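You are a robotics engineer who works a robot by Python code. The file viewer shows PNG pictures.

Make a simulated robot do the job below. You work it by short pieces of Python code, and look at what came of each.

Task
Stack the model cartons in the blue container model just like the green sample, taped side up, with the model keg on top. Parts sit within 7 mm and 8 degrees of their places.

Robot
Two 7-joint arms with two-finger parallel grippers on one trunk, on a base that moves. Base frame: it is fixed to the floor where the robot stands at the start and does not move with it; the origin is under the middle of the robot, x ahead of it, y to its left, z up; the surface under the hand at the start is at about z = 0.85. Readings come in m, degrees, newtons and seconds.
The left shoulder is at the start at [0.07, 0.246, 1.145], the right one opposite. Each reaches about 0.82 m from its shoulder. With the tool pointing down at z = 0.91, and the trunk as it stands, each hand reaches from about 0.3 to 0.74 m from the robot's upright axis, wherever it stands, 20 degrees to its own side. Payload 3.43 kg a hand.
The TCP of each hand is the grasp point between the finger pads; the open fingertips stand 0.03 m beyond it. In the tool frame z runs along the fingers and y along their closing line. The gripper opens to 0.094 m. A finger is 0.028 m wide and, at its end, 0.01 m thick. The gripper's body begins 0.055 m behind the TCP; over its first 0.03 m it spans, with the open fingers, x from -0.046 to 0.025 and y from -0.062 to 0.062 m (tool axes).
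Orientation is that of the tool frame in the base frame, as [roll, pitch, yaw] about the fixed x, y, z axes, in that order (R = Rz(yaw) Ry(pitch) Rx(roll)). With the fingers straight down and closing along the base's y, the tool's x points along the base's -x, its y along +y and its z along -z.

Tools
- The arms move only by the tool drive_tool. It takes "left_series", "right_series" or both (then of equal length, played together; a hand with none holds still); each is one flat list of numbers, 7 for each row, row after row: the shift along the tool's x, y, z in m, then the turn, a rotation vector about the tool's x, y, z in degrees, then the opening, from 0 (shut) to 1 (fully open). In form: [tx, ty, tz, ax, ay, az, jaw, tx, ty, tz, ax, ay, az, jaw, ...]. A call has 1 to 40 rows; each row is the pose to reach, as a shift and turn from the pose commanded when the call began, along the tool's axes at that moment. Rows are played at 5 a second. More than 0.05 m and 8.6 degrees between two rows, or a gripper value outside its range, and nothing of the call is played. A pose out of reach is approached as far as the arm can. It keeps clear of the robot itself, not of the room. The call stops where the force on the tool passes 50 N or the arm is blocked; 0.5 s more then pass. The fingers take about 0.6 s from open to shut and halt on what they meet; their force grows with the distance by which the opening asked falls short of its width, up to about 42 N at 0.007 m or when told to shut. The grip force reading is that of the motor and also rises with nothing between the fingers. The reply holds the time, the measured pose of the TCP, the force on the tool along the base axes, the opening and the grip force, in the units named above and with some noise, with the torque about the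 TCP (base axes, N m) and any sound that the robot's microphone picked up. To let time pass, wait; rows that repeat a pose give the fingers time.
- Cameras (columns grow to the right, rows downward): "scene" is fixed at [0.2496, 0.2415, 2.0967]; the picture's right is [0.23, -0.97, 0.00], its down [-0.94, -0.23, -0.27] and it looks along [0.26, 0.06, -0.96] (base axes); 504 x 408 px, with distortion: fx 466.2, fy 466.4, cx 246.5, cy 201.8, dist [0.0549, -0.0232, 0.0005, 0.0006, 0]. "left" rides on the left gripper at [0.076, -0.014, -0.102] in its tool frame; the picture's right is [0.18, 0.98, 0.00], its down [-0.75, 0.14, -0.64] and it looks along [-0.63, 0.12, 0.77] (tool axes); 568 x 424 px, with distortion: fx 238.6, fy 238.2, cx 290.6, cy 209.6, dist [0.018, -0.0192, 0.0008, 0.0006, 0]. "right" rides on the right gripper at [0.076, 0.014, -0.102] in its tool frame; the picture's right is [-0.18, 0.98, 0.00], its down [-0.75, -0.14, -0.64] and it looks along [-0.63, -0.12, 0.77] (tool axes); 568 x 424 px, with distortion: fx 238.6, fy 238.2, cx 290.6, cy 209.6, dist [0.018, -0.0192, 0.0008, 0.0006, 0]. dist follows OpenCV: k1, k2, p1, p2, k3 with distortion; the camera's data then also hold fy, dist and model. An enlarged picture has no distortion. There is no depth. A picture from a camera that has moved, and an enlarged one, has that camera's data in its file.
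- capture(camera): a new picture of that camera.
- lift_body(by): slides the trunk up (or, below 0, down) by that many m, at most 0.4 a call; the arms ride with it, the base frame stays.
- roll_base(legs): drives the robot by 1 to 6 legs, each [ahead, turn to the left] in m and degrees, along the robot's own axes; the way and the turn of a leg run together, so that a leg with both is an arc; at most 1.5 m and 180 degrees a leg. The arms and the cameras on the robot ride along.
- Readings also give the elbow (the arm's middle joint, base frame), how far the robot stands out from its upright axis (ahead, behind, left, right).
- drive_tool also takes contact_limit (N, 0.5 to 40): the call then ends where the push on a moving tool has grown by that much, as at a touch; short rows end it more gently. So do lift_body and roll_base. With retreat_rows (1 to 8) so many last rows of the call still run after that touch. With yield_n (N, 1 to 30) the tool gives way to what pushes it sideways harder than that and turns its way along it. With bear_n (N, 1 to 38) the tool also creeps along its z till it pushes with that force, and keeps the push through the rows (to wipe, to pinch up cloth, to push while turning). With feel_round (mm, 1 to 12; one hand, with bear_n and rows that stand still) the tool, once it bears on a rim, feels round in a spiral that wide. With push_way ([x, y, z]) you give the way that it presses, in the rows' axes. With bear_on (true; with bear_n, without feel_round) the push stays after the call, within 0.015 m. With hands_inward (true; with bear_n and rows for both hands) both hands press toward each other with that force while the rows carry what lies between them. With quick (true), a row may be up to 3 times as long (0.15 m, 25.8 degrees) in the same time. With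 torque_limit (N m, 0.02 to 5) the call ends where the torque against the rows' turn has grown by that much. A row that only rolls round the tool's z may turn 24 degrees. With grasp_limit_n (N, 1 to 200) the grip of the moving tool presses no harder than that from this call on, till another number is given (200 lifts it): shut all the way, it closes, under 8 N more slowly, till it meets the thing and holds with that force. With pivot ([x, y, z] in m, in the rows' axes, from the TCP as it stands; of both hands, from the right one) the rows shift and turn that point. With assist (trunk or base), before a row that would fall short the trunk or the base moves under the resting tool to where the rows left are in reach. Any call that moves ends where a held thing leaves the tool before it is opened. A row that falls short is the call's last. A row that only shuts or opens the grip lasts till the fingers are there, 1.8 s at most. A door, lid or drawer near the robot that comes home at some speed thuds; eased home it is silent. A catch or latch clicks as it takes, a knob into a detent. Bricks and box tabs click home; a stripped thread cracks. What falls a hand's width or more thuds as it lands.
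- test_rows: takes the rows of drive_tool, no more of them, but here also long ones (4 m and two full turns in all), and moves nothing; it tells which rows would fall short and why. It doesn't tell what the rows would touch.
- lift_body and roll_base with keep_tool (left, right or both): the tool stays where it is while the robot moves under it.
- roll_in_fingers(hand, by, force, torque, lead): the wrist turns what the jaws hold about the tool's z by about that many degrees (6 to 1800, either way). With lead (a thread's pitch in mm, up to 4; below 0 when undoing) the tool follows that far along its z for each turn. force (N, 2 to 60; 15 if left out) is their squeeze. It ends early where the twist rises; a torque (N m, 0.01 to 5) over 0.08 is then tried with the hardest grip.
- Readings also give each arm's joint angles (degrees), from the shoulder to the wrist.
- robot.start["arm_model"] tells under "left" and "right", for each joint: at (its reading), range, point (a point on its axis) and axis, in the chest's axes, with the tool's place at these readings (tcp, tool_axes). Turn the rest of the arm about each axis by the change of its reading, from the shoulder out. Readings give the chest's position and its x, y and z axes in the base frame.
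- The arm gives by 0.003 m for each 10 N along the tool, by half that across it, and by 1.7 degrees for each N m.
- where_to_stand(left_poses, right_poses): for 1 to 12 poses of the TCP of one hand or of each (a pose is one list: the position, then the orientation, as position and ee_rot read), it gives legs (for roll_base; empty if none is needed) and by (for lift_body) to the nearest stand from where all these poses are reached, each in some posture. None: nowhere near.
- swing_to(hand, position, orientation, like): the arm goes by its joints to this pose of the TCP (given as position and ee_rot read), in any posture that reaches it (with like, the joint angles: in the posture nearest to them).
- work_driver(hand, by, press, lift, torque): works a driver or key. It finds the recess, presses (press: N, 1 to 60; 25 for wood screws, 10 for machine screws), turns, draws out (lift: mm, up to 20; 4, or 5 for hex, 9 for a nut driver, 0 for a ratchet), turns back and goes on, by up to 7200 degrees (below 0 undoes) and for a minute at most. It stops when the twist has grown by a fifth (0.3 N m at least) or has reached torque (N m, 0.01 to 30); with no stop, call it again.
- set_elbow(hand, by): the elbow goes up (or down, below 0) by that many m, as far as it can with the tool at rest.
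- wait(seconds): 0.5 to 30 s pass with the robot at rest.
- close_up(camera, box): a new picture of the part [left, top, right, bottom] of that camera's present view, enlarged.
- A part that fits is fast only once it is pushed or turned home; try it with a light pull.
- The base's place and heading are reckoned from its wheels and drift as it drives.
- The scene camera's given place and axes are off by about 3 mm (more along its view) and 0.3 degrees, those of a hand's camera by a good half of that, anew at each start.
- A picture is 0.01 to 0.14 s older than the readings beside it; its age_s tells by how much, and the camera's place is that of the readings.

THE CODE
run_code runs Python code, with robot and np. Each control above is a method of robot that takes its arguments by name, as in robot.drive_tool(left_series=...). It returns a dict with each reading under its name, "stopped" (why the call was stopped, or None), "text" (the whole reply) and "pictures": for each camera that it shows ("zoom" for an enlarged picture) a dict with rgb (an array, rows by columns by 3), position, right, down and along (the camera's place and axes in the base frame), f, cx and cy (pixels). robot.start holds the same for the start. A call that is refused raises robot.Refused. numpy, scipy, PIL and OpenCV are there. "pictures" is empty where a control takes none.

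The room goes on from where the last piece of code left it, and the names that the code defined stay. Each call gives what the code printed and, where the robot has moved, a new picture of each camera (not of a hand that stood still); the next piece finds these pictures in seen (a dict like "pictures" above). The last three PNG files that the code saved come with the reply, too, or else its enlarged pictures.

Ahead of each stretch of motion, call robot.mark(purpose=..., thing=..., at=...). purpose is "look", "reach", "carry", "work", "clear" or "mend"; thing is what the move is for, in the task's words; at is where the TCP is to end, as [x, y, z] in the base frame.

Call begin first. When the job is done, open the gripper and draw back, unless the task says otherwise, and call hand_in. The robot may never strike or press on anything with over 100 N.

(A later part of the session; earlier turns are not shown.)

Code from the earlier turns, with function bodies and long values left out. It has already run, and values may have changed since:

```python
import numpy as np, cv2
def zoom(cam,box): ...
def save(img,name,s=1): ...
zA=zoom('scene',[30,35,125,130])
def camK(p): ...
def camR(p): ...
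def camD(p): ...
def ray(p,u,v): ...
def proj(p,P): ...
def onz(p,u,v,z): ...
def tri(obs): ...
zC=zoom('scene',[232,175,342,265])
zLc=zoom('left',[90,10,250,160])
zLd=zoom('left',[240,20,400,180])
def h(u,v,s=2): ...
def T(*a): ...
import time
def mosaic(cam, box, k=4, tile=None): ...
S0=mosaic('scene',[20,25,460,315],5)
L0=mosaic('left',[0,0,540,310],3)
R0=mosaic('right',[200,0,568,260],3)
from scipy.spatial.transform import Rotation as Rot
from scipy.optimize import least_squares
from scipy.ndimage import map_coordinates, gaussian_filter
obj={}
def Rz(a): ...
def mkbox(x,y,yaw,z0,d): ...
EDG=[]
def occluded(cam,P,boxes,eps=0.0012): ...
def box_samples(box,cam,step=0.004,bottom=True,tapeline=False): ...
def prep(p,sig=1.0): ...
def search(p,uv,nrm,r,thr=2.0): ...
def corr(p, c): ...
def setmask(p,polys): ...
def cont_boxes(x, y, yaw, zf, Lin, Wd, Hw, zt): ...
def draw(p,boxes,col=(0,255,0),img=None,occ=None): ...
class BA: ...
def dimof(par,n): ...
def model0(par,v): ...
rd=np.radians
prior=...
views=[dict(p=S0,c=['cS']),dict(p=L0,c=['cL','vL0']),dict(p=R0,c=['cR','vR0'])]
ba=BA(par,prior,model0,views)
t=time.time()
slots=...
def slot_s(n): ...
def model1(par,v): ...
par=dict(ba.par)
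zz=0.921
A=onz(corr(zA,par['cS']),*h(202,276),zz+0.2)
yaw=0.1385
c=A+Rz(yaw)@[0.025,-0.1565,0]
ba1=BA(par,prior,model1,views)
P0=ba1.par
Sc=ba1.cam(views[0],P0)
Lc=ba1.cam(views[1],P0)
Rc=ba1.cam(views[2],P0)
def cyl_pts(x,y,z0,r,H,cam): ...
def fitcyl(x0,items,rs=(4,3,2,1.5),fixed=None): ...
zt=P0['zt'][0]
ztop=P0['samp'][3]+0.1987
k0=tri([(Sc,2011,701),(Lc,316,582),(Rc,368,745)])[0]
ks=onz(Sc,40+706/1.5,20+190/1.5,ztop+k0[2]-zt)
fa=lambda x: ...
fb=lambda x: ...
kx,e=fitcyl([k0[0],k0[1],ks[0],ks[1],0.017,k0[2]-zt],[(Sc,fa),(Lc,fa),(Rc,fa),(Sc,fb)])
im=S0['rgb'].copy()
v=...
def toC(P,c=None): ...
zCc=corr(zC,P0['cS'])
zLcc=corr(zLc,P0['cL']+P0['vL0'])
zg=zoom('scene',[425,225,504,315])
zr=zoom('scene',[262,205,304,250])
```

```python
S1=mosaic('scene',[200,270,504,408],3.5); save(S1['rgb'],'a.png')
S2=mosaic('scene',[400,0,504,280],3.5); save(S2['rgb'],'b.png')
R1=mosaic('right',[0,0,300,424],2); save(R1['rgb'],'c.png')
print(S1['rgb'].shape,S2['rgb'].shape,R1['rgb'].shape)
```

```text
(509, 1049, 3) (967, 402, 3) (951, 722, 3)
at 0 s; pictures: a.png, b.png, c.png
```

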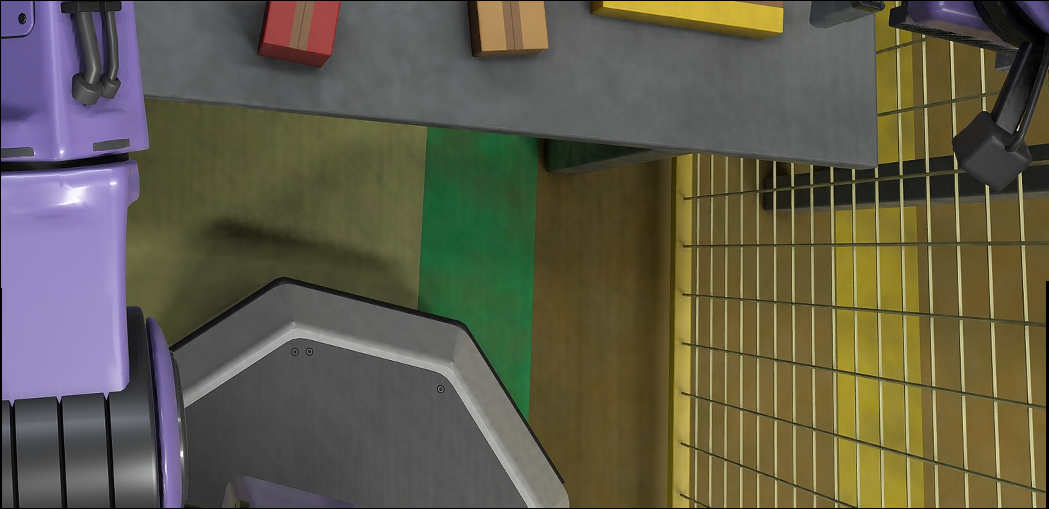

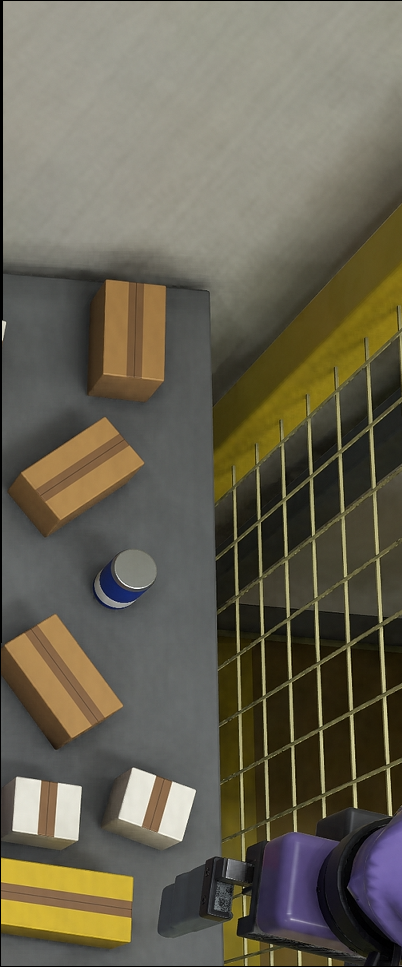

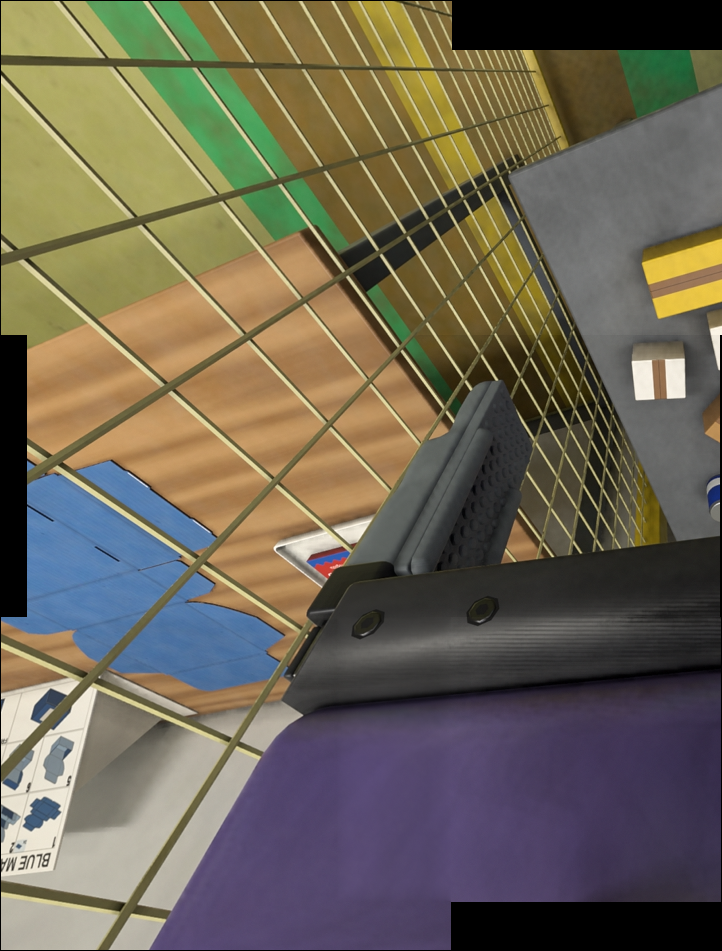

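```python
S1c=corr(S1,P0['cS']);S2c=corr(S2,P0['cS']);R1c=corr(R1,P0['cR'])
def sh(n,P): print(n,np.round(P,3),'C:',np.round(toC(P)[:2],3))
sh('robot',np.zeros(3))
for z in(0.05,0.1,0.2): 
    for c in[(283,277),(465,322),(566,490)]: sh('base z%.2f'%z,onz(S1c,*c,z))
for c in[(548,170),(583,168),(548,140)]: sh('leg',onz(S1c,*c,0))
for z in (0.05,0.1,0.15):
    for c in[(683,160),(683,500)]: sh('fence rail z%.2f'%z,onz(S1c,*c,z))
# fence post: intersect vertical planes
def az(p,u,v): o,d=ray(p,u,v); return o[:2],d[:2]/np.linalg.norm(d[:2])
def x2(a,b):
    t=np.linalg.solve(np.c_[a[1],-b[1]],b[0]-a[0]);return np.r_[a[0]+a[1]*t[0],0.86]
sh('post inner edge',x2(az(S2c,300,312),az(Lc,230,872)))
sh('post outer edge',x2(az(S2c,300,425),az(Lc,200,815)))
for c in[(1118,155),(1140,1280),(95,1175),(0,58)]: sh('table',onz(Sc,c[0]+1000,c[1]+150,zt))
for n in obj: print(n,toC([*P0[n][:2],0])[:2],np.degrees(P0[n][2]-P0['cont'][2]).round(1))
for z in(0.6,0.8,1.0): sh('purple',onz(S1c,235,478,z)); sh('purple',onz(S1c,350,503,z))
```

```text
robot [0. 0. 0.] C: [-0.562 -0.23 ]
base z0.05 [0.254 0.095 0.05 ] C: [-0.297 -0.17 ]
base z0.05 [ 0.255 -0.127  0.05 ] C: [-0.327 -0.39 ]
base z0.05 [ 0.1   -0.275  0.05 ] C: [-0.501 -0.516]
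base z0.10 [0.254 0.099 0.1  ] C: [-0.297 -0.167]
base z0.10 [ 0.255 -0.118  0.1  ] C: [-0.326 -0.381]
base z0.10 [ 0.103 -0.262  0.1  ] C: [-0.496 -0.504]
base z0.20 [0.254 0.106 0.2  ] C: [-0.296 -0.16 ]
base z0.20 [ 0.254 -0.1    0.2  ] C: [-0.324 -0.364]
base z0.20 [ 0.111 -0.237  0.2  ] C: [-0.485 -0.48 ]
leg [ 0.457 -0.203  0.   ] C: [-0.138 -0.494]
leg [ 0.47  -0.245  0.   ] C: [-0.131 -0.538]
leg [ 0.493 -0.197  0.   ] C: [-0.101 -0.493]
fence rail z0.05 [ 0.503 -0.351  0.05 ] C: [-0.113 -0.647]
fence rail z0.05 [ 0.121 -0.408  0.05 ] C: [-0.499 -0.651]
fence rail z0.10 [ 0.496 -0.337  0.1  ] C: [-0.117 -0.632]
fence rail z0.10 [ 0.124 -0.392  0.1  ] C: [-0.494 -0.635]
fence rail z0.15 [ 0.49  -0.322  0.15 ] C: [-0.121 -0.616]
fence rail z0.15 [ 0.127 -0.377  0.15 ] C: [-0.488 -0.62 ]
post inner edge [ 1.076 -0.245  0.86 ] C: [ 0.469 -0.621]
post outer edge [ 1.12  -0.358  0.86 ] C: [ 0.498 -0.739]
table [ 1.085 -0.172  0.848] C: [ 0.488 -0.549]
table [ 0.431 -0.261  0.848] C: [-0.171 -0.548]
table [0.357 0.281 0.848] C: [-0.17  -0.001]
table [0.993 0.495 0.848] C: [0.489 0.124]
W1 [ 0.1301 -0.0665] 100.6
W2 [ 0.399  -0.3415] 81.0
W3 [ 0.1813 -0.2738] -4.7
W4 [ 0.0128 -0.4029] -3.0
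W5 [ 0.0243 -0.4856] -15.4
R1 [ 0.2159 -0.0517] 2.1
R2 [ 0.0262 -0.2775] 1.1
R3 [-0.1129 -0.1087] -5.8
B1 [ 0.3421 -0.1985] -34.7
B2 [ 0.4228 -0.4713] -1.8
B3 [ 0.2949 -0.429 ] -50.2
B4 [ 0.1065 -0.2408] 74.9
B5 [ 0.1194 -0.4146] 36.7
B6 [-0.0707 -0.263 ] 8.0
Y1 [ 0.2015 -0.1411] -2.5
Y2 [ 0.2838 -0.2942] 2.5
Y3 [-0.0546 -0.3999] 87.2
Y4 [0.1728 0.0761] -78.0
purple [0.084 0.139 0.6  ] C: [-0.46  -0.104]
purple [0.087 0.04  0.6  ] C: [-0.47  -0.202]
purple [0.106 0.152 0.8  ] C: [-0.436 -0.093]
purple [0.109 0.066 0.8  ] C: [-0.445 -0.179]
purple [0.128 0.166 1.   ] C: [-0.412 -0.083]
purple [0.131 0.093 1.   ] C: [-0.42  -0.155]
at 0 s; pictures: none, as the robot has not moved
```

```python
AM=robot.start['arm_model']
def rotm(a,t):
    K=np.array([[0,-a[2],a[1]],[a[2],0,-a[0]],[-a[1],a[0],0]]);return np.eye(3)+np.sin(t)*K+(1-np.cos(t))*K@K
KIN={}
for hd in('left','right'):
    m=AM[hd];ax=np.array(m['axis']);ax/=np.linalg.norm(ax,axis=1)[:,None]
    U,_,Vt=np.linalg.svd(np.array(m['tool_axes']).T)
    KIN[hd]=dict(q0=np.array(m['at']),ax=ax,pt=np.array(m['point']),tcp=np.array(m['tcp']),R=U@Vt,rng=np.array(m['range']))
def fk(hd,q):
    k=KIN[hd];R=np.eye(3);t=np.zeros(3);pts=[];axs=[]
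    for i in range(7):
        pts.append(R@k['pt'][i]+t);axs.append(R@k['ax'][i])
        Ri=rotm(k['ax'][i],np.radians(q[i]-k['q0'][i]));t=t+R@(k['pt'][i]-Ri@k['pt'][i]);R=R@Ri
    return R@k['tcp']+t,R@k['R'],np.array(pts),np.array(axs)
def rpy2R(e): return Rot.from_euler('xyz',e,degrees=True).as_matrix()
def R2rpy(R): return Rot.from_matrix(R).as_euler('xyz',degrees=True)
def rows_for(p0,R0,poses,jaws):
    out=[]
    for (p,R),j in zip(poses,jaws):
        out+=list(R0.T@(p-p0))+list(Rot.from_matrix(R0.T@R).as_rotvec(degrees=True))+[j]
    return [float(x) for x in out]
CY=P0['cont'][2]
def toolR(az,tilt=0):
    # az: heading of the tool's x (camera side); tilt>0 leans the wrist toward the camera side
    x=np.array([np.cos(az),np.sin(az),0]);z=np.array([0,0,-1.]);y=np.cross(z,x)
    return np.c_[x,y,z]@rotm(np.array([0,1.,0]),-tilt)
st=robot.start
p0=np.array(st['left_position']);R0_=rpy2R(st['left_ee_rot'])
print(toolR(np.pi),toolR(np.pi/2,rd(30)))
r=robot.test_rows(left_series=rows_for(p0,R0_,[(np.array([0.526,-0.0986,1.1]),toolR(CY+np.pi/2)),(np.array([0.526,-0.0986,0.89]),toolR(CY+np.pi/2))],[1,1]));print(r)
r=robot.test_rows(left_series=rows_for(p0,R0_,[(np.array([0.686,0.405,1.1]),toolR(-1.224)),(np.array([0.686,0.405,0.89]),toolR(-1.224))],[1,1]));print(r)
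r=robot.where_to_stand(right_poses=[[0.9675,0.022,0.89,*R2rpy(toolR(1.55))],[0.51,0.39,1.0,*R2rpy(toolR(CY+np.pi/2))],[1.009,-0.103,0.89,*R2rpy(toolR(np.pi+.1))]]);print(r)
for hd in KIN:
    for q4 in(2,10,20,30,144):
        q=KIN[hd]['q0'].copy();q[3]=q4;p,R,pts,_=fk(hd,q);print(hd,q4,np.linalg.norm(pts[5]-pts[1]).round(3),end='; ')
```

```text
[[-1.  0.  0.]
 [ 0.  1.  0.]
 [ 0.  0. -1.]] [[ 0.     1.    -0.   ]
 [ 0.866 -0.    -0.5  ]
 [-0.5    0.    -0.866]]
{'stopped': None, 'text': "left hand would fall short: row 1, 2 (row 1: the arm would meet the robot's body; short by 0.05 m and 8.0 degrees; another posture of the arm reaches the last pose; with assist the robot looks for a place from which the rows are in reach)", 'left hand would fall short': "row 1, 2 (row 1: the arm would meet the robot's body; short by 0.05 m and 8.0 degrees; another posture of the arm reaches the last pose; with assist the robot looks for a place from which the rows are in reach)", 'pictures': {}}
{'stopped': None, 'text': 'left hand would fall short: row 1, 2 (row 1: the arm is stretched; short by 0.047 m and 18.0 degrees; no clear posture reaches the last pose from here; it does with the base 0.1 m ahead and 0.0 to the left; it does with the tool turned by [10.0, -28.0, 0.0] degrees about the base axes; with assist the robot looks for a place from which the rows are in reach)', 'left hand would fall short': 'row 1, 2 (row 1: the arm is stretched; short by 0.047 m and 18.0 degrees; no clear posture reaches the last pose from here; it does with the base 0.1 m ahead and 0.0 to the left; it does with the tool turned by [10.0, -28.0, 0.0] degrees about the base axes; with assist the robot looks for a place from which the rows are in reach)', 'pictures': {}}
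{'stopped': None, 'text': 'legs: [[0.0, 14.0], [0.3092, 0.0], [0.0, 16.0]]\nby: 0.0', 'legs': [[0.0, 14.0], [0.3092, 0.0], [0.0, 16.0]], 'by': 0.0, 'pictures': {}}
left 2 0.625; left 10 0.627; left 20 0.625; left 30 0.618; left 144 0.253; right 2 0.625; right 10 0.627; right 20 0.625; right 30 0.618; right 144 0.253;
at 0 s; pictures: scene
```

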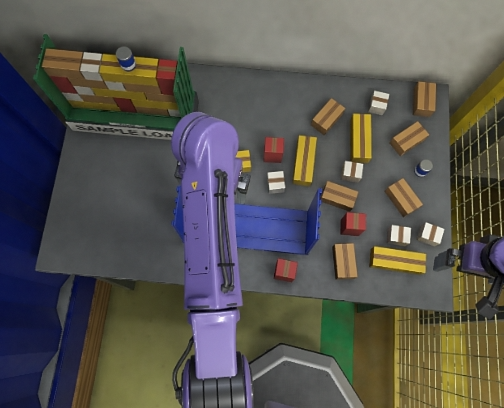

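```python
def aabb(x0,x1,y0,y1,z0,z1): return (np.array([(x0+x1)/2,(y0+y1)/2,(z0+z1)/2]),np.eye(3),np.array([x1-x0,y1-y0,z1-z0])/2)
def grip_boxes(hd,w):
    sg=1 if hd=='right' else -1
    B={}
    for s in(1,-1):
        a,b=sorted([s*w/2,s*(w/2+0.011)]);B['tip%d'%s]=aabb(-0.014,0.014,a,b,0.0,0.03)
        a,b=sorted([s*w/2,s*(w/2+0.017)]);B['fin%d'%s]=aabb(-0.017,0.017,a,b,-0.066,0.0)
    B['body']=aabb(-0.025,0.025,-0.045,0.045,-0.11,-0.055)
    B['lump']=aabb(-0.046,-0.025,-0.02,0.02,-0.1,-0.06)
    Rc_=np.array([[-0.18*sg,0.98,0],[-0.75,-0.14*sg,-0.64],[-0.63,-0.12*sg,0.77]]).T;U,_,Vt=np.linalg.svd(Rc_);Rc_=U@Vt
    B['cam']=(np.array([0.076,0.014*sg,-0.102])-Rc_[:,2]*0.012,Rc_,np.array([0.014,0.014,0.013]))
    return B
def place(B,p,R): return {k:(p+R@b[0],R@b[1],b[2]) for k,b in B.items()}
G0=mosaic('scene',[425,215,504,335],6)
Gc=corr(G0,P0['cS']);pr=np.array(st['right_position']);Rr=rpy2R(st['right_ee_rot'])
B=place(grip_boxes('right',0.094),pr,Rr)
im=Gc['rgb'].copy()
for k,b in B.items():
    for a,c,_,_ in EDG:
        uv=proj(Gc,np.array([b[0]+b[1]@(a*b[2]),b[0]+b[1]@(c*b[2])]));cv2.line(im,tuple(uv[0].round().astype(int).tolist()),tuple(uv[1].round().astype(int).tolist()),(0,255,0) if k!='lump' else (255,0,0),1,cv2.LINE_AA)
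for zz,rr in((-0.115,0.037),(-0.135,0.037),(-0.19,0.045)):
    a=np.linspace(0,2*np.pi,90)
    for u,v in proj(Gc,pr+np.c_[rr*np.cos(a),rr*np.sin(a),0*a+zz]@Rr.T): cv2.circle(im,(int(u),int(v)),1,(255,255,0),-1)
save(np.hstack([im,Gc['rgb']]),'a.png',1.6)
G1=mosaic('scene',[160,100,265,408],3);save(G1['rgb'],'b.png',1.5)
```

```text
at 0 s; pictures: a.png, b.png
```

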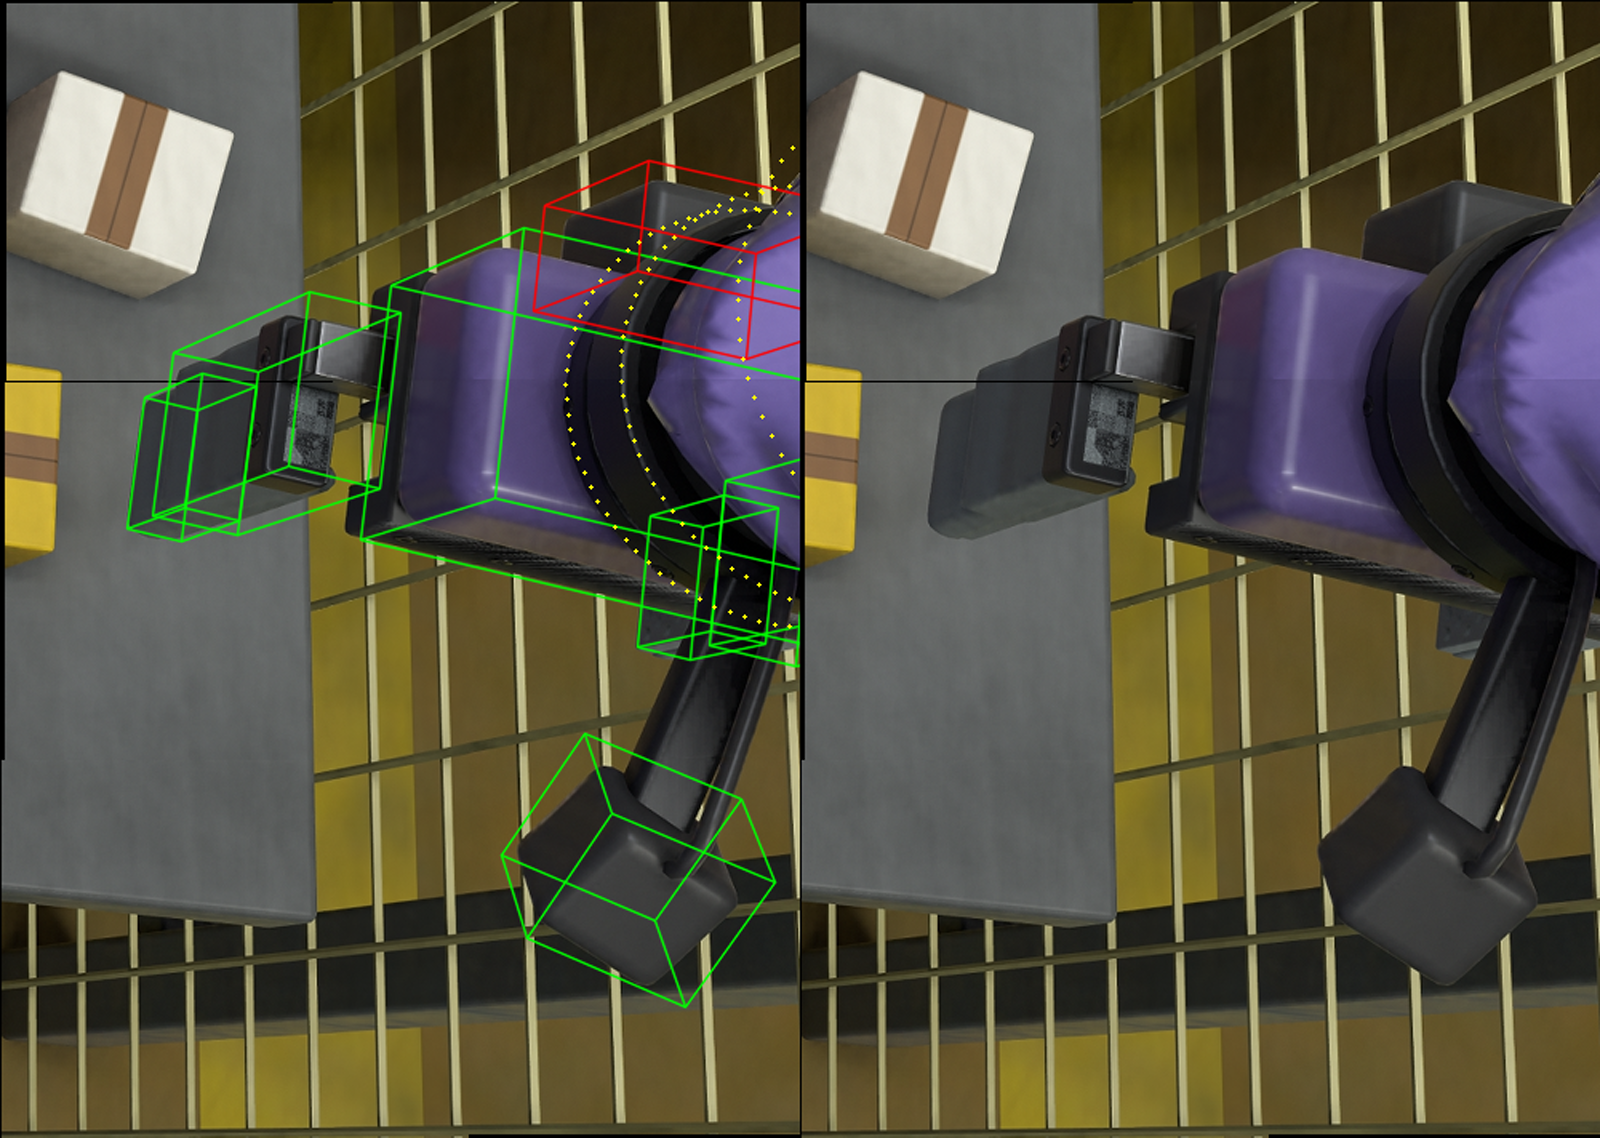

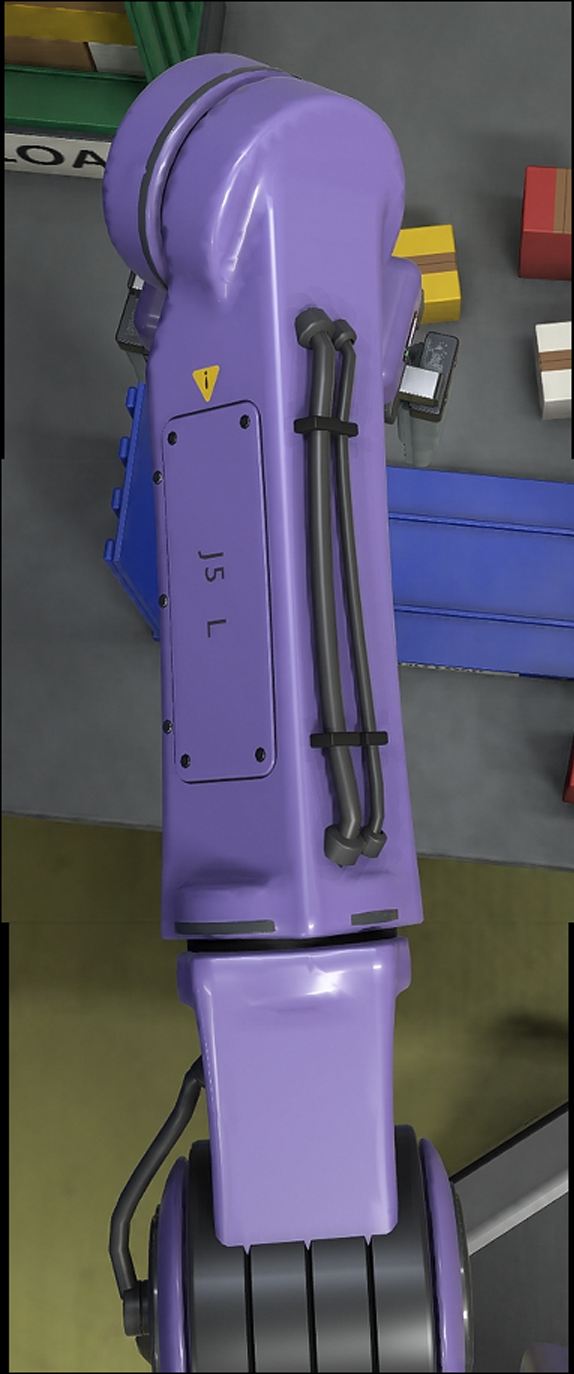

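```python
def swivel(hd,pts):
    S,E,W=pts[1],pts[3],pts[5];n=(W-S)/np.linalg.norm(W-S)
    up=np.array([0,0,1.]);up=up-n*(up@n);up/=np.linalg.norm(up);out=np.cross(n,up)*(1 if hd=='right' else -1)
    return np.arctan2((E-S)@out,(E-S)@up)
def jac(p,pts,axs): return np.vstack([np.cross(axs,p-pts).T,axs.T])
def ik(hd,p,R,q,psi=None,it=40):
    q=np.array(q,float)
    for i in range(it):
        pp,RR,pts,axs=fk(hd,q)
        e=np.r_[p-pp,Rot.from_matrix(R@RR.T).as_rotvec()];J=jac(pp,pts,axs)
        w=np.array([1,1,1,.3,.3,.3]);e=e*w;J=J*w[:,None]
        if psi is not None:
            s0=swivel(hd,pts);g=np.zeros(7)
            for j in range(4):
                dp=pts.copy()
                for k in(3,5):
                    if k>j: dp[k]=pts[k]+1e-5*np.cross(axs[j],pts[k]-pts[j])
                g[j]=(swivel(hd,dp)-s0)/1e-5
            J=np.vstack([J,g*.1]);e=np.r_[e,(psi-s0)*.1]
        if np.linalg.norm(e)<2e-5: break
        dq=J.T@np.linalg.solve(J@J.T+1e-4*np.eye(len(e)),e);m=np.abs(dq).max()
        if m>.4: dq*=.4/m
        q+=np.degrees(dq);q[3]=max(q[3],11)
    return q,np.linalg.norm(e)
def margin(hd,q): r=KIN[hd]['rng'];return np.minimum(q-r[:,0],r[:,1]-q)
# planning in the container's frame (d,s,z world); stand=(d,s,heading,chest z)
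def chestT(stand): return np.array([stand[0],stand[1],stand[3]]),Rz(stand[2])
OB={n:np.r_[toC([*P0[n][:2],0])[:2],P0[n][2]-CY] for n in obj}
OB['K']=np.r_[toC([kx[0],kx[1],0])[:2],0]
def grasp_pose(x,y,az,ztop,tilt=0,off=0,dz=0):
    R=toolR(az,tilt);u=np.array([np.cos(az),np.sin(az),0])
    return np.array([x,y,ztop+dz])+u*(off+0.016*np.sin(tilt)),R
def rep(stand,name,p,R,psis=(0,25,50)):
    c,Rc=chestT(stand);out=''
    for ps in psis:
        q=KIN['right']['q0'].copy();q,_=ik('right',Rc.T@(p-c),toolR(np.pi),q,rd(ps))
        q,e=ik('right',Rc.T@(p-c),Rc.T@R,q,rd(ps));q[6]=(q[6]+180)%360-180
        out+=' | %s %s'%('ok ' if e<1e-3 and margin('right',q).min()>4 else 'NO ',np.round(q).astype(int))
    W=p-R[:,2]*.19;S=c+Rc@KIN['right']['pt'][1]
    print('%-6s %.3f'%(name,np.linalg.norm(W-S)),out)
print(np.degrees(swivel('right',KIN['right']['pt'])),np.degrees(swivel('left',KIN['left']['pt'])))
A_=(-0.50,-0.19,rd(30),1.18);B_=(-0.37,-0.115,rd(30),1.144)
for nm,stand in(('A',A_),('B',B_)):
    print('stand',nm,chestT(stand)[0]+chestT(stand)[1]@KIN['right']['pt'][1])
    for n,(x,y,a) in OB.items():
        a=(a+np.pi/2)%np.pi+np.pi/2
        rep(stand,n,*grasp_pose(x,y,a,0.85+(0.08 if n[0]=='R' else .04)),psis=(10,40))
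    for n,(k,c,w,r) in slots.items():
        s=slot_s(n);rep(stand,n,*grasp_pose(0,s,np.pi/2 if s<0 else -np.pi/2,0.86+r*.04+(0.08 if k=='R' else .04),rd(22) if n in('w1','w2') else 0),psis=(10,40))
sh('blue wall',onz(corr(robot.start['pictures']['scene'],P0['cS']),75,330,0.0));sh('blue wall',onz(corr(robot.start['pictures']['scene'],P0['cS']),100,283,0.0));sh('table left',onz(corr(robot.start['pictures']['scene'],P0['cS']),37,270,0.85))
```

```text
14.304535307952976 -4.687817656682948
stand A [-0.3163 -0.3684  1.1801]
W1     0.548  | ok  [116   2  10  69   2 -56 135] | ok  [109  19  35  69 -31 -66 156]
W2     0.723  | NO  [ 87  28   4  11  20 -81 -55] | NO  [ 86  30  26  11  -2 -82 -53]
W3     0.516  | ok  [125  23  -4  80  -1 -50  37] | ok  [121  43  21  80 -36 -62  61]
W4     0.346  | ok  [153  29 -28 124 -24 -23  28] | NO  [171  54 -30 124 -62 -46  65]
W5     0.374  | ok  [158  36 -41 118 -18 -27  24] | NO  [185  56 -48 118 -57 -48  60]
R1     0.622  | ok  [ 98   2  10  25  15 -87  56] | ok  [ 95   8  39  25 -15 -90  63]
R2     0.359  | ok  [150  17  -9 121 -14 -32  40] | ok  [152  45   2 121 -51 -52  76]
R3     0.335  | ok  [148  -2  22 127 -17 -29  85] | ok  [135  23  35 127 -54 -50 122]
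B1     0.687  | NO  [ 87  15   0  11  25 -84  73] | NO  [ 86  18  25  11   0 -85  76]
B2     0.753  | NO  [ 87  38   0  11  24 -78  16] | NO  [ 82  43  70  11 -44 -82  22]
B3     0.622  | ok  [ 95  38   7  25  13 -82  70] | ok  [ 91  44  38  25 -17 -86  77]
B4     0.453  | ok  [132  18  -3  99  -8 -39 -35] | ok  [129  42  17  99 -45 -55  -5]
B5     0.449  | ok  [141  34 -22 100  -8 -38 -20] | ok  [151  57 -11 100 -45 -54  11]
B6     0.285  | ok  [148  13  -4 137 -43 -15  61] | ok  [148  43   3 137 -74 -43  94]
Y1     0.574  | ok  [111  11   6  58   5 -63  49] | ok  [106  26  34  58 -27 -71  65]
Y2     0.613  | ok  [100  26   5  35  10 -76  29] | ok  [ 96  35  36  35 -20 -81  39]
Y3     0.282  | ok  [158  27 -32 138 -45 -15 -46] | NO  [180  51 -40 138 -75 -43 -15]
Y4     0.668  | NO  [ 87 -12  -2  11  27 -86 145] | NO  [ 86 -10  24  11   0 -87 148]
K      0.543  | ok  [127  41 -15  71   1 -55  11] | ok  [129  59   7  71 -32 -65  32]
y1     0.564  | ok  [115 -18  19  63   4 -61 -12] | ok  [107  -3  42  63 -28 -70   6]
r1     0.488  | ok  [132  -7  20  89  -1 -51 -18] | ok  [121  12  40  89 -34 -64   8]
b1     0.446  | ok  [132  -2  15 101  -8 -39 157] | NO  [ 122   20   34  101  -44  -55 -173]
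w1     0.455  | NO  [129  -3  15  98 -16 -62 175] | ok  [ 119   19   35   98  -39  -81 -162]
w2     0.535  | ok  [123 -13  20  74  17 -37 -35] | ok  [113   3  43  74 -30 -43  -5]
b2     0.541  | ok  [124 -14  21  72   4 -61 -13] | ok  [114   2  44  72 -28 -71   8]
y2     0.424  | ok  [140   1  14 106  -6 -42 155] | NO  [ 130   24   33  106  -41  -58 -174]
r3     0.595  | NO  [120 -20  23  48  14 -85  -4] | ok  [112 -10  48  48 -15 -91   9]
w3     0.557  | ok  [125 -15  23  66   7 -70 -10] | ok  [115  -1  46  66 -22 -78   8]
y3     0.486  | ok  [137  -6  21  90   2 -57 -17] | ok  [125  13  42  90 -30 -69   8]
b3     0.407  | ok  [148   4  13 110  -4 -46 153] | NO  [ 138   28   31  110  -37  -62 -176]
b4a    0.539  | ok  [132 -12  24  72   8 -71 -10] | ok  [122   4  47  72 -21 -80   9]
w4     0.486  | ok  [141  -5  22  89   4 -62 -16] | ok  [129  14  43  89 -25 -74   8]
b4b    0.438  | ok  [148   1  17 103   1 -56 158] | NO  [ 137   23   37  103  -29  -70 -174]
r4     0.399  | ok  [160   7  11 112   3 -59 152] | NO  [ 151   31   29  112  -26  -73 -179]
b5     0.580  | ok  [128 -16  25  56  14 -85  -4] | ok  [119  -5  49  56 -13 -92  11]
w5     0.525  | ok  [139  -8  25  77   9 -74 -10] | ok  [128   8  47  77 -18 -84  10]
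y5     0.458  | ok  [150   0  20  97   5 -65 162] | NO  [ 138   21   40   97  -23  -77 -173]
stand B [-0.1863 -0.2934  1.1441]
W1     0.395  | ok  [142   5   9 113 -10 -36 139] | NO  [133  31  26 113 -47 -54 173]
W2     0.591  | ok  [115  37  -5  50   9 -72 -61] | ok  [113  50  24  50 -22 -79 -47]
W3     0.374  | ok  [152  23 -20 118 -13 -33  33] | ok  [161  50 -12 118 -50 -52  68]
W4     0.236  | NO  [177  24 -59 147 -38 -17  17] | NO  [209  36 -72 147 -70 -45  52]
W5     0.292  | NO  [182  28 -73 136 -24 -23   5] | NO  [215  35 -83 136 -61 -48  44]
R1     0.470  | ok  [138   7   7  94   0 -52  52] | ok  [130  29  29  94 -33 -66  79]
R2     0.215  | NO  [176  13 -26 152 -22 -25  35] | NO  [192  39 -32 152 -57 -50  75]
R3     0.200  | NO  [168   4  38 155 -23 -24 106] | NO  [148  26  44 155 -58 -49 147]
B1     0.541  | ok  [124  23  -3  72   3 -59  68] | ok  [121  41  22  72 -29 -69  88]
B2     0.638  | NO  [ 90  47   4  11  24 -93  14] | NO  [ 87  50  46  11 -16 -95  18]
B3     0.504  | ok  [143  40 -28  84   0 -52  57] | ok  [156  60 -17  84 -34 -64  81]
B4     0.304  | ok  [157  18 -16 133 -22 -24 -34] | ok  [165  46 -12 133 -59 -48   4]
B5     0.335  | NO  [167  30 -47 127 -17 -28 -31] | NO  [196  48 -55 127 -55 -50   7]
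B6     0.136  | NO  [ 168   13  -17  167 -106  -11  114] | NO  [181  40 -30 167 -93 -41 102]
Y1     0.422  | ok  [140  14  -1 107  -8 -39  48] | ok  [137  39  16 107 -44 -56  79]
Y2     0.474  | ok  [139  29 -16  93  -3 -47  20] | ok  [144  52   1  93 -37 -61  47]
Y3     0.181  | NO  [183  20 -72 158 -65 -12 -60] | NO  [215  26 -86 158 -81 -43 -39]
Y4     0.519  | ok  [125  -6  16  79   1 -55 147] | NO  [116  12  39  79 -32 -66 169]
K      0.436  | ok  [159  39 -44 103  -6 -41   0] | NO  [185  57 -47 103 -42 -57  30]
y1     0.430  | ok  [141 -14  31 105  -6 -42  -2] | ok  [125   6  47 105 -41 -58  28]
r1     0.348  | ok  [154  -2  29 124  -8 -39  -7] | ok  [138  20  43 124 -43 -57  27]
b1     0.298  | NO  [153   1  21 135 -20 -26 170] | ok  [ 140   27   32  135  -57  -49 -151]
w1     0.308  | NO  [ 150   -1   22  133  -23  -49 -174] | ok  [ 136   25   33  133  -44  -73 -146]
w2     0.399  | ok  [147  -9  32 112   8 -18 -29] | ok  [131  12  47 112 -57 -34  28]
b2     0.406  | ok  [148  -9  33 110  -4 -45  -3] | ok  [131  11  48 110 -38 -61  28]
y2     0.276  | ok  [163   5  19 139 -13 -32 165] | ok  [ 151   32   29  139  -49  -54 -157]
r3     0.472  | ok  [149 -12  37  94   6 -66   3] | ok  [133   4  56  94 -22 -77  27]
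w3     0.427  | ok  [151  -9  35 105   1 -54  -1] | ok  [133  10  52 105 -30 -68  27]
y3     0.348  | ok  [160   0  30 124  -3 -47  -7] | ok  [143  23  45 124 -35 -63  26]
b3     0.261  | NO  [174   9  16 142  -7 -41 160] | NO  [ 163   36   25  142  -39  -60 -163]
b4a    0.411  | ok  [157  -4  35 109   3 -59  -2] | ok  [139  15  52 109 -26 -73  27]
w4     0.354  | ok  [165   3  31 123   1 -55  -7] | ok  [147  25  47 123 -28 -70  25]
b4b    0.300  | NO  [174   8  23 134   0 -52 166] | ok  [ 159   33   37  134  -29  -68 -160]
r4     0.266  | NO  [191  12  12 141   5 -62 158] | NO  [ 182   40   22  141  -19  -76 -170]
b5     0.459  | ok  [155  -7  38  97   8 -70   3] | ok  [138   9  57  97 -19 -82  28]
w5     0.401  | ok  [164   0  35 112   6 -65  -2] | ok  [145  20  53 112 -20 -78  26]
y5     0.328  | NO  [176   9  27 128   5 -62 170] | ok  [ 159   32   43  128  -21  -76 -159]
blue wall [0.101 0.965 0.   ] C: [-0.329  0.712]
blue wall [0.315 0.926 0.   ] C: [-0.122  0.644]
table left [0.284 0.819 0.85 ] C: [-0.168  0.543]
at 0 s; pictures: none, as the robot has not moved
```

```python
for i in range(4):
    r=robot.capture(camera='left'); print([k for k in r.keys()] if i==0 else '', r['pictures']['left']['position'],r['pictures']['left']['along'],r['pictures']['left']['right'])
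print(r['text'])
def rep2(hd,stand,name,p,R,psis=(0,30)):
    c,Rc=chestT(stand);out=''
    for ps in psis:
        q=KIN[hd]['q0'].copy();q,_=ik(hd,Rc.T@(p-c),toolR(np.pi),q,rd(ps))
        q,e=ik(hd,Rc.T@(p-c),Rc.T@R,q,rd(ps));q[6]=(q[6]+180)%360-180
        out+=' | %s %s'%('ok ' if e<1e-3 and margin(hd,q).min()>4 else 'NO ',np.round(q).astype(int))
    W=p-R[:,2]*.19;S=c+Rc@KIN[hd]['pt'][1]
    print('%-6s %.3f'%(name,np.linalg.norm(W-S)),out)
St0=(*toC([0,0,0])[:2],-CY,1.1443)
rep2('left',St0,'W1',*grasp_pose(*OB['W1'][:2],OB['W1'][2],0.89,rd(22)))
rep2('left',St0,'w1',*grasp_pose(0,slot_s('w1'),np.pi/2,0.90,rd(22)))
for a in(0,np.pi):
    rep2('left',St0,'B6',*grasp_pose(*OB['B6'][:2],OB['B6'][2]+a,0.89))
    rep2('left',St0,'R3',*grasp_pose(*OB['R3'][:2],OB['R3'][2]+a,0.93))
    rep2('left',St0,'b1',*grasp_pose(0,slot_s('b1'),np.pi/2+a,0.90))
    rep2('left',St0,'r1',*grasp_pose(0,slot_s('r1'),np.pi/2+a,0.94))
rep2('left',St0,'Y1',*grasp_pose(*OB['Y1'][:2],OB['Y1'][2]+np.pi,0.89,rd(25),0.01))
rep2('left',St0,'y2',*grasp_pose(0,slot_s('y2'),np.pi/2,0.94,rd(25),0.01))
```

```text
['stopped', 'text', 'taken', 'pictures'] [0.4099 0.3424 1.3983] [ 0.6318  0.1183 -0.7661] [-0.1834  0.983   0.0006]
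 [0.4099 0.3424 1.3983] [ 0.6318  0.1183 -0.7661] [-0.1834  0.983   0.0006]
 [0.4099 0.3424 1.3983] [ 0.6318  0.1183 -0.7661] [-0.1834  0.983   0.0006]
 [0.4099 0.3424 1.3983] [ 0.6318  0.1183 -0.7661] [-0.1834  0.983   0.0006]
taken
W1     0.580  | ok  [112   8  -3  56  44 -65 -77] | ok  [110  22  24  56   7 -63 -62]
w1     0.468  | ok  [133   0   0  95  47 -47 -97] | ok  [129  23  20  94  -2 -43 -66]
B6     0.476  | NO  [ 135  -19   19   92   12  -46 -125] | ok  [125   1  36  92 -28 -55 -96]
R3     0.365  | ok  [ 153   -5    9  120   10  -37 -158] | ok  [ 145   22   23  120  -35  -49 -118]
b1     0.468  | ok  [135  -1   1  95  12 -47 -69] | ok  [130  22  21  95 -27 -56 -39]
r1     0.459  | ok  [141   5  -6  97  13 -51 -76] | ok  [139  28  13  97 -24 -60 -47]
B6     0.476  | NO  [136 -19  19  92  12 -46  55] | ok  [125   1  36  92 -28 -55  84]
R3     0.365  | ok  [153  -5   9 120  10 -37  22] | ok  [145  22  23 120 -35 -49  62]
b1     0.468  | ok  [135  -1   1  95  12 -47 111] | ok  [130  22  21  95 -27 -56 141]
r1     0.459  | ok  [141   5  -6  97  13 -51 104] | ok  [140  28  13  97 -24 -60 133]
Y1     0.587  | ok  [110  -6   2  52   1 -39  28] | ok  [106   8  29  52 -39 -46  48]
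y2     0.460  | ok  [ 139    5   -6   97   50  -56 -101] | ok  [137  29  13  97   6 -50 -74]
at 0 s; pictures: none, as the robot has not moved
```

```python
ZT=float(P0['zt'][0]);ZF=float(P0['cont'][3]);HH=0.0398
REG=np.array([*P0['cont'][:3],0.0])   # container frame in the readings' frame: x,y,yaw,dz
def c2b(p,R=None):
    M=Rz(REG[2]);q=M@p+[REG[0],REG[1],REG[3]];return q if R is None else (q,M@R)
def b2c(p,R=None):
    M=Rz(REG[2]);q=M.T@(np.array(p)-[REG[0],REG[1],REG[3]]);return q if R is None else (q,M.T@R)
DIM={'W':[.043,.05,HH],'R':[.043,.05,2*HH],'B':[.088,.05,HH],'Y':[.133,.05,HH],'K':[.036,.036,.05]}
POS={n:np.r_[OB[n],ZT] for n in OB}   # d,s,yaw,z of the underside
smp=toC([*P0['samp'][:2],0])
def world(skip=()):
    W={n:mkbox(*POS[n],DIM[n[0]]) for n in POS if n not in skip}
    W['table']=aabb(-.171,.489,-.549,.545,ZT-.04,ZT);W['floor']=aabb(-.06,.06,-.17,.17,ZT,ZF)
    W['wl']=aabb(-.06,.06,.1585,.169,ZT,ZF+.205);W['wr']=aabb(-.06,.06,-.169,-.1585,ZT,ZF+.205)
    W['rail1']=aabb(.0265,.0295,-.16,.16,ZF,ZF+.0035);W['rail2']=aabb(-.0295,-.0265,-.16,.16,ZF,ZF+.0035)
    W['sample']=aabb(smp[0]-.07,smp[0]+.07,smp[1]-.18,smp[1]+.18,ZT,1.175)
    W['fence']=aabb(-1.5,.5,-.7,-.615,0,2.2);W['back']=aabb(.495,.6,-1,1,0,2.2);W['bluewall']=aabb(-1.5,.5,.61,.8,0,2.2)
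    return W
def sdf(P,b):
    q=np.abs((P-b[0])@b[1])-b[2];return np.linalg.norm(np.maximum(q,0),axis=1)+np.minimum(q.max(1),0)
def surf(b,st=0.006):
    g=[np.linspace(-1,1,max(2,int(np.ceil(2*x/st))+1)) for x in b[2]]
    Q=np.stack(np.meshgrid(*g,indexing='ij'),-1).reshape(-1,3);Q=Q[np.abs(Q).max(1)>.999]
    return b[0]+(Q*b[2])@b[1].T
def grip_boxes(hd,w):
    sg=1 if hd=='right' else -1;B={}
    for s in(1,-1):
        a,b=sorted([s*w/2,s*(w/2+0.011)]);B['tip%d'%s]=aabb(-0.014,0.014,a,b,0.0,0.03)
        a,b=sorted([s*w/2,s*(w/2+0.017)]);B['fin%d'%s]=aabb(-0.0155,0.0155,a,b,-0.066,0.0)
    B['body']=aabb(-0.026,0.026,-0.048,0.048,-0.11,-0.055);B['lump']=aabb(-0.046,-0.025,-0.02,0.02,-0.1,-0.058)
    B['flange']=aabb(-.037,.037,-.033,.033,-.15,-.11);B['strut']=aabb(.03,.085,0.014*sg-.014,0.014*sg+.014,-.135,-.112)
    Rc_=np.array([[-0.18*sg,0.98,0],[-0.75,-0.14*sg,-0.64],[-0.63,-0.12*sg,0.77]]).T;U,_,Vt=np.linalg.svd(Rc_);Rc_=U@Vt
    B['cam']=(np.array([0.076,0.014*sg,-0.102])-Rc_[:,2]*0.012,Rc_,np.array([0.015,0.015,0.014]))
    return B
LAST=dict(robot.start);CMD={};HELD={};JAW={'left':1.,'right':1.}
for hd in('left','right'): CMD[hd]=(np.array(LAST[hd+'_position']),toolR(np.pi))
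def X2pose(X): return np.array(X[:3]),toolR(X[3],X[4])
def curX(hd,near=None):
    p,R=b2c(*CMD[hd]);az=np.arctan2(R[0,1],-R[1,1])+np.pi;az=np.arctan2(R[0,1],-R[1,1])
    y=R[:,1];x=np.cross(y,[0,0,-1.]);az=np.arctan2(x[1],x[0]);tilt=np.arctan2(-R[:,2]@x,-R[2,2])
    if near is not None: az+=2*np.pi*np.round((near-az)/2/np.pi)
    return np.r_[p,az,tilt,JAW[hd]]
def path(keys,cut=0.5,vmax=0.9,acc=0.25,vend=None):
    # keys: states [d,s,z,az,tilt,jaw]; cut: how far (m) before each inner key the corner starts
    K=np.array(keys,float);n=len(K);cuts=np.broadcast_to(cut,(max(n-2,0),));pts=[K[0]]
    def line(a,b): pts.extend(a+(b-a)*t for t in np.linspace(0,1,60)[1:])
    for i in range(1,n-1):
        l0=np.linalg.norm(K[i,:3]-K[i-1,:3]);l1=np.linalg.norm(K[i+1,:3]-K[i,:3])
        f0=min(cuts[i-1]/max(l0,1e-6),0.5 if i>1 else 1);f1=min(cuts[i-1]/max(l1,1e-6),0.5 if i<n-2 else 1)
        a=K[i]+(K[i-1]-K[i])*f0;b=K[i]+(K[i+1]-K[i])*f1;line(pts[-1].copy(),a)
        pts.extend((1-t)**2*a+2*t*(1-t)*K[i]+t*t*b for t in np.linspace(0,1,60)[1:])
    line(pts[-1].copy(),K[-1]);Q=np.array(pts);D=np.diff(Q,axis=0)
    ds=np.maximum(np.linalg.norm(D[:,:3],axis=1)/0.05,np.hypot(D[:,3],D[:,4])/rd(8.6));k=ds>1e-9
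    Q=np.vstack([Q[:1],Q[1:][k]]);s=np.r_[0,np.cumsum(ds[k])];S=np.linspace(0,s[-1],800)
    v=np.minimum(vmax,np.minimum(np.sqrt(2*acc*S+1e-4),np.sqrt(2*(vend or acc)*(s[-1]-S)+1e-4)))
    t=np.r_[0,np.cumsum(np.diff(S)/((v[1:]+v[:-1])/2))];N=int(np.ceil(t[-1]))
    ss=np.interp(np.linspace(0,t[-1],N+1)[1:],t,S)
    return np.stack([np.interp(ss,s,Q[:,j]) for j in range(6)],1)
def chest(): return np.array(LAST['chest position']),np.array(LAST['chest axes']).T
def check(hd,Xs,X0=None,skip=(),held=None,q0=None,ch=None,show=0.02,psi=None,width=None):
    W=world(skip);c,Rc=ch or chest();q=np.array(LAST[hd+'_joint angles'] if q0 is None else q0,float)
    o='left' if hd=='right' else 'right'
    if ch is None:
        po,Ro=b2c(np.array(LAST[o+'_position']),rpy2R(LAST[o+'_ee_rot']));W['otherhand']=place({'a':aabb(-.05,.105,-.064,.064,-.24,.03)},po,Ro)['a']
    if X0 is not None: Xs=np.vstack([X0,Xs])
    Xd=np.vstack([Xs[:1]]+[np.linspace(a,b,4)[1:] for a,b in zip(Xs[:-1],Xs[1:])]);best={};mm=np.full(7,999.);emax=0
    for i,X in enumerate(Xd):
        p,R=X2pose(X);G=grip_boxes(hd,width or X[5]*0.094);parts={k:surf(b,0.008) for k,b in G.items()}
        if held is not None: parts['held']=surf(held,0.008)
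        parts={k:(p+v@R.T,0) for k,v in parts.items()}
        pb,Rb=c2b(p,R);q,e=ik(hd,Rc.T@(pb-c),Rc.T@Rb,q,psi,it=15);emax=max(emax,e);mm=np.minimum(mm,margin(hd,q))
        pts=np.array([b2c(c+Rc@x) for x in fk(hd,q)[2]])
        parts['fore']=(np.linspace(pts[5],pts[3],14),0.05);parts['upper']=(np.linspace(pts[3],pts[1],8),0.065);parts['wrist']=(np.linspace(pts[5],pts[6],4),0.045)
        for n,b in W.items():
            if sdf(np.array([p,pts[3],pts[5]]),b).min()>0.3: continue
            for k,(Pp,r) in parts.items():
                dmin=sdf(Pp,b).min()-r;key=(k.rstrip('-1'),n)
                if dmin<best.get(key,(9,))[0]: best[key]=(dmin,i/3)
    print(' rows',len(Xs),'ik err %.4f'%emax,'joint margins',mm.round().astype(int),'end q',q.round().astype(int))
    print('  close:',', '.join('%s/%s %.1f@%.0f'%(*k,v[0]*1e3,v[1]) for k,v in sorted(best.items(),key=lambda x:x[1][0]) if v[0]<show))
    return q
def series(hd,Xs): return rows_for(*CMD[hd],[c2b(*X2pose(X)) for X in Xs],[float(np.clip(X[5],0,1)) for X in Xs])
def test(hd,Xs): print('  test:',robot.test_rows(**{hd+'_series':series(hd,Xs)})['text'])
LOG=[]
def report(hd,r):
    p=np.array(r[hd+'_position']);R=rpy2R(r[hd+'_ee_rot']);pc,Rc=CMD[hd]
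    print('t',r['time_s'],'stopped:',r['stopped'],'| at C',b2c(p),'err mm',((p-pc)@Rz(REG[2])*1e3).round(1),'deg',(Rot.from_matrix(R@Rc.T).as_rotvec(degrees=True)@Rz(REG[2])).round(2))
    print('  F',r[hd+'_force'],'T',r[hd+'_ft_torque'],'w',r[hd+'_width'],'grip',r[hd+'_finger_force'],'q',r[hd+'_joint angles'],'elbow C',b2c(r[hd+'_elbow']).round(3),'chest z',r['chest position'][2],'swivel %.0f'%np.degrees(swivel(hd,fk(hd,r[hd+'_joint angles'])[2])))
    ex={k:v for k,v in r.items() if k not in robot.start and k!='text'}
    if ex: print('  extra',ex)
def go(hd,Xs,purpose,thing,**kw):
    global LAST
    robot.mark(purpose=purpose,thing=thing,at=[round(float(x),4) for x in c2b(Xs[-1][:3])])
    r=robot.drive_tool(**{hd+'_series':series(hd,Xs)},**kw);LAST=r
    CMD[hd]=c2b(*X2pose(Xs[-1]));JAW[hd]=float(Xs[-1][5]);LOG.append((hd,np.array(Xs),{k:v for k,v in r.items() if k!='pictures'}))
    report(hd,r);return r
def graspX(n,az,tilt=0,off=0,dz=0,jaw=0.76):
    d,s,yaw,z=POS[n];a=yaw+np.pi*np.round((az-yaw)/np.pi)
    p,R=grasp_pose(d,s,a,z+DIM[n[0]][2],tilt,off,dz);return np.r_[p,a,tilt,jaw]
def up(X,dz,**kw):
    Y=np.array(X,float);Y[2]+=dz
    for k,v in kw.items(): Y['d s z az tilt jaw'.split().index(k)]=v
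    return Y
G=graspX('W1',rd(100),rd(22),0.001,0.001);X0=curX('left',G[3]);print(X0,G)
H=up(G,0.06)
Xs=path([X0,up(G,0.22),H],cut=0.15)
check('left',Xs,X0);test('left',Xs)
check('left',path([H,G]),H,skip=['W1'])
```

```text
[-0.0314  0.0565  1.2957  3.003   0.      1.    ] [ 0.1288 -0.0596  0.8889  1.7564  0.384   0.76  ]
 rows 17 ik err 0.0000 joint margins [  5  24 129  56 120  44 105] end q [119  15   8  58  28 -68 -67]
  close: tip/R1 16.1@16
  test: every row is in reach
 rows 6 ik err 0.0000 joint margins [ 51  40 134  53 141  96 103] end q [111  17  13  55  22 -63 -69]
  close: tip/table 7.7@5, fin/R1 11.6@3, tip/R1 16.1@0
at 0 s; pictures: scene
```

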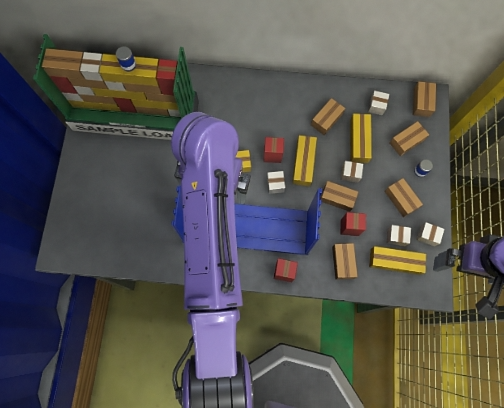

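```python
G=graspX('W1',rd(100),rd(22),0.001,0.003);H=up(G,0.055)
Xs=path([X0,up(G,0.22),H],cut=0.15)
r=go('left',Xs,'reach','white model carton')
```

```text
t 3.7 stopped: None | at C [ 0.1283 -0.0589  0.945 ] err mm [-0.5  0.7 -0.9] deg [-0.06 -0.2  -0.3 ]
  F [0.4, 0.6, 0.4] T [-0.02, 0.0, -0.02] w 0.0718 grip 0.0 q [119.1, 15.2, 8.6, 58.4, 26.6, -67.2, -67.3] elbow C [-0.194  0.041  1.254] chest z 1.1445 swivel 15
  extra {"left joints allow a turn about the tool's z of": [130.0, -250.0]}
at 4 s; pictures: scene, left
```

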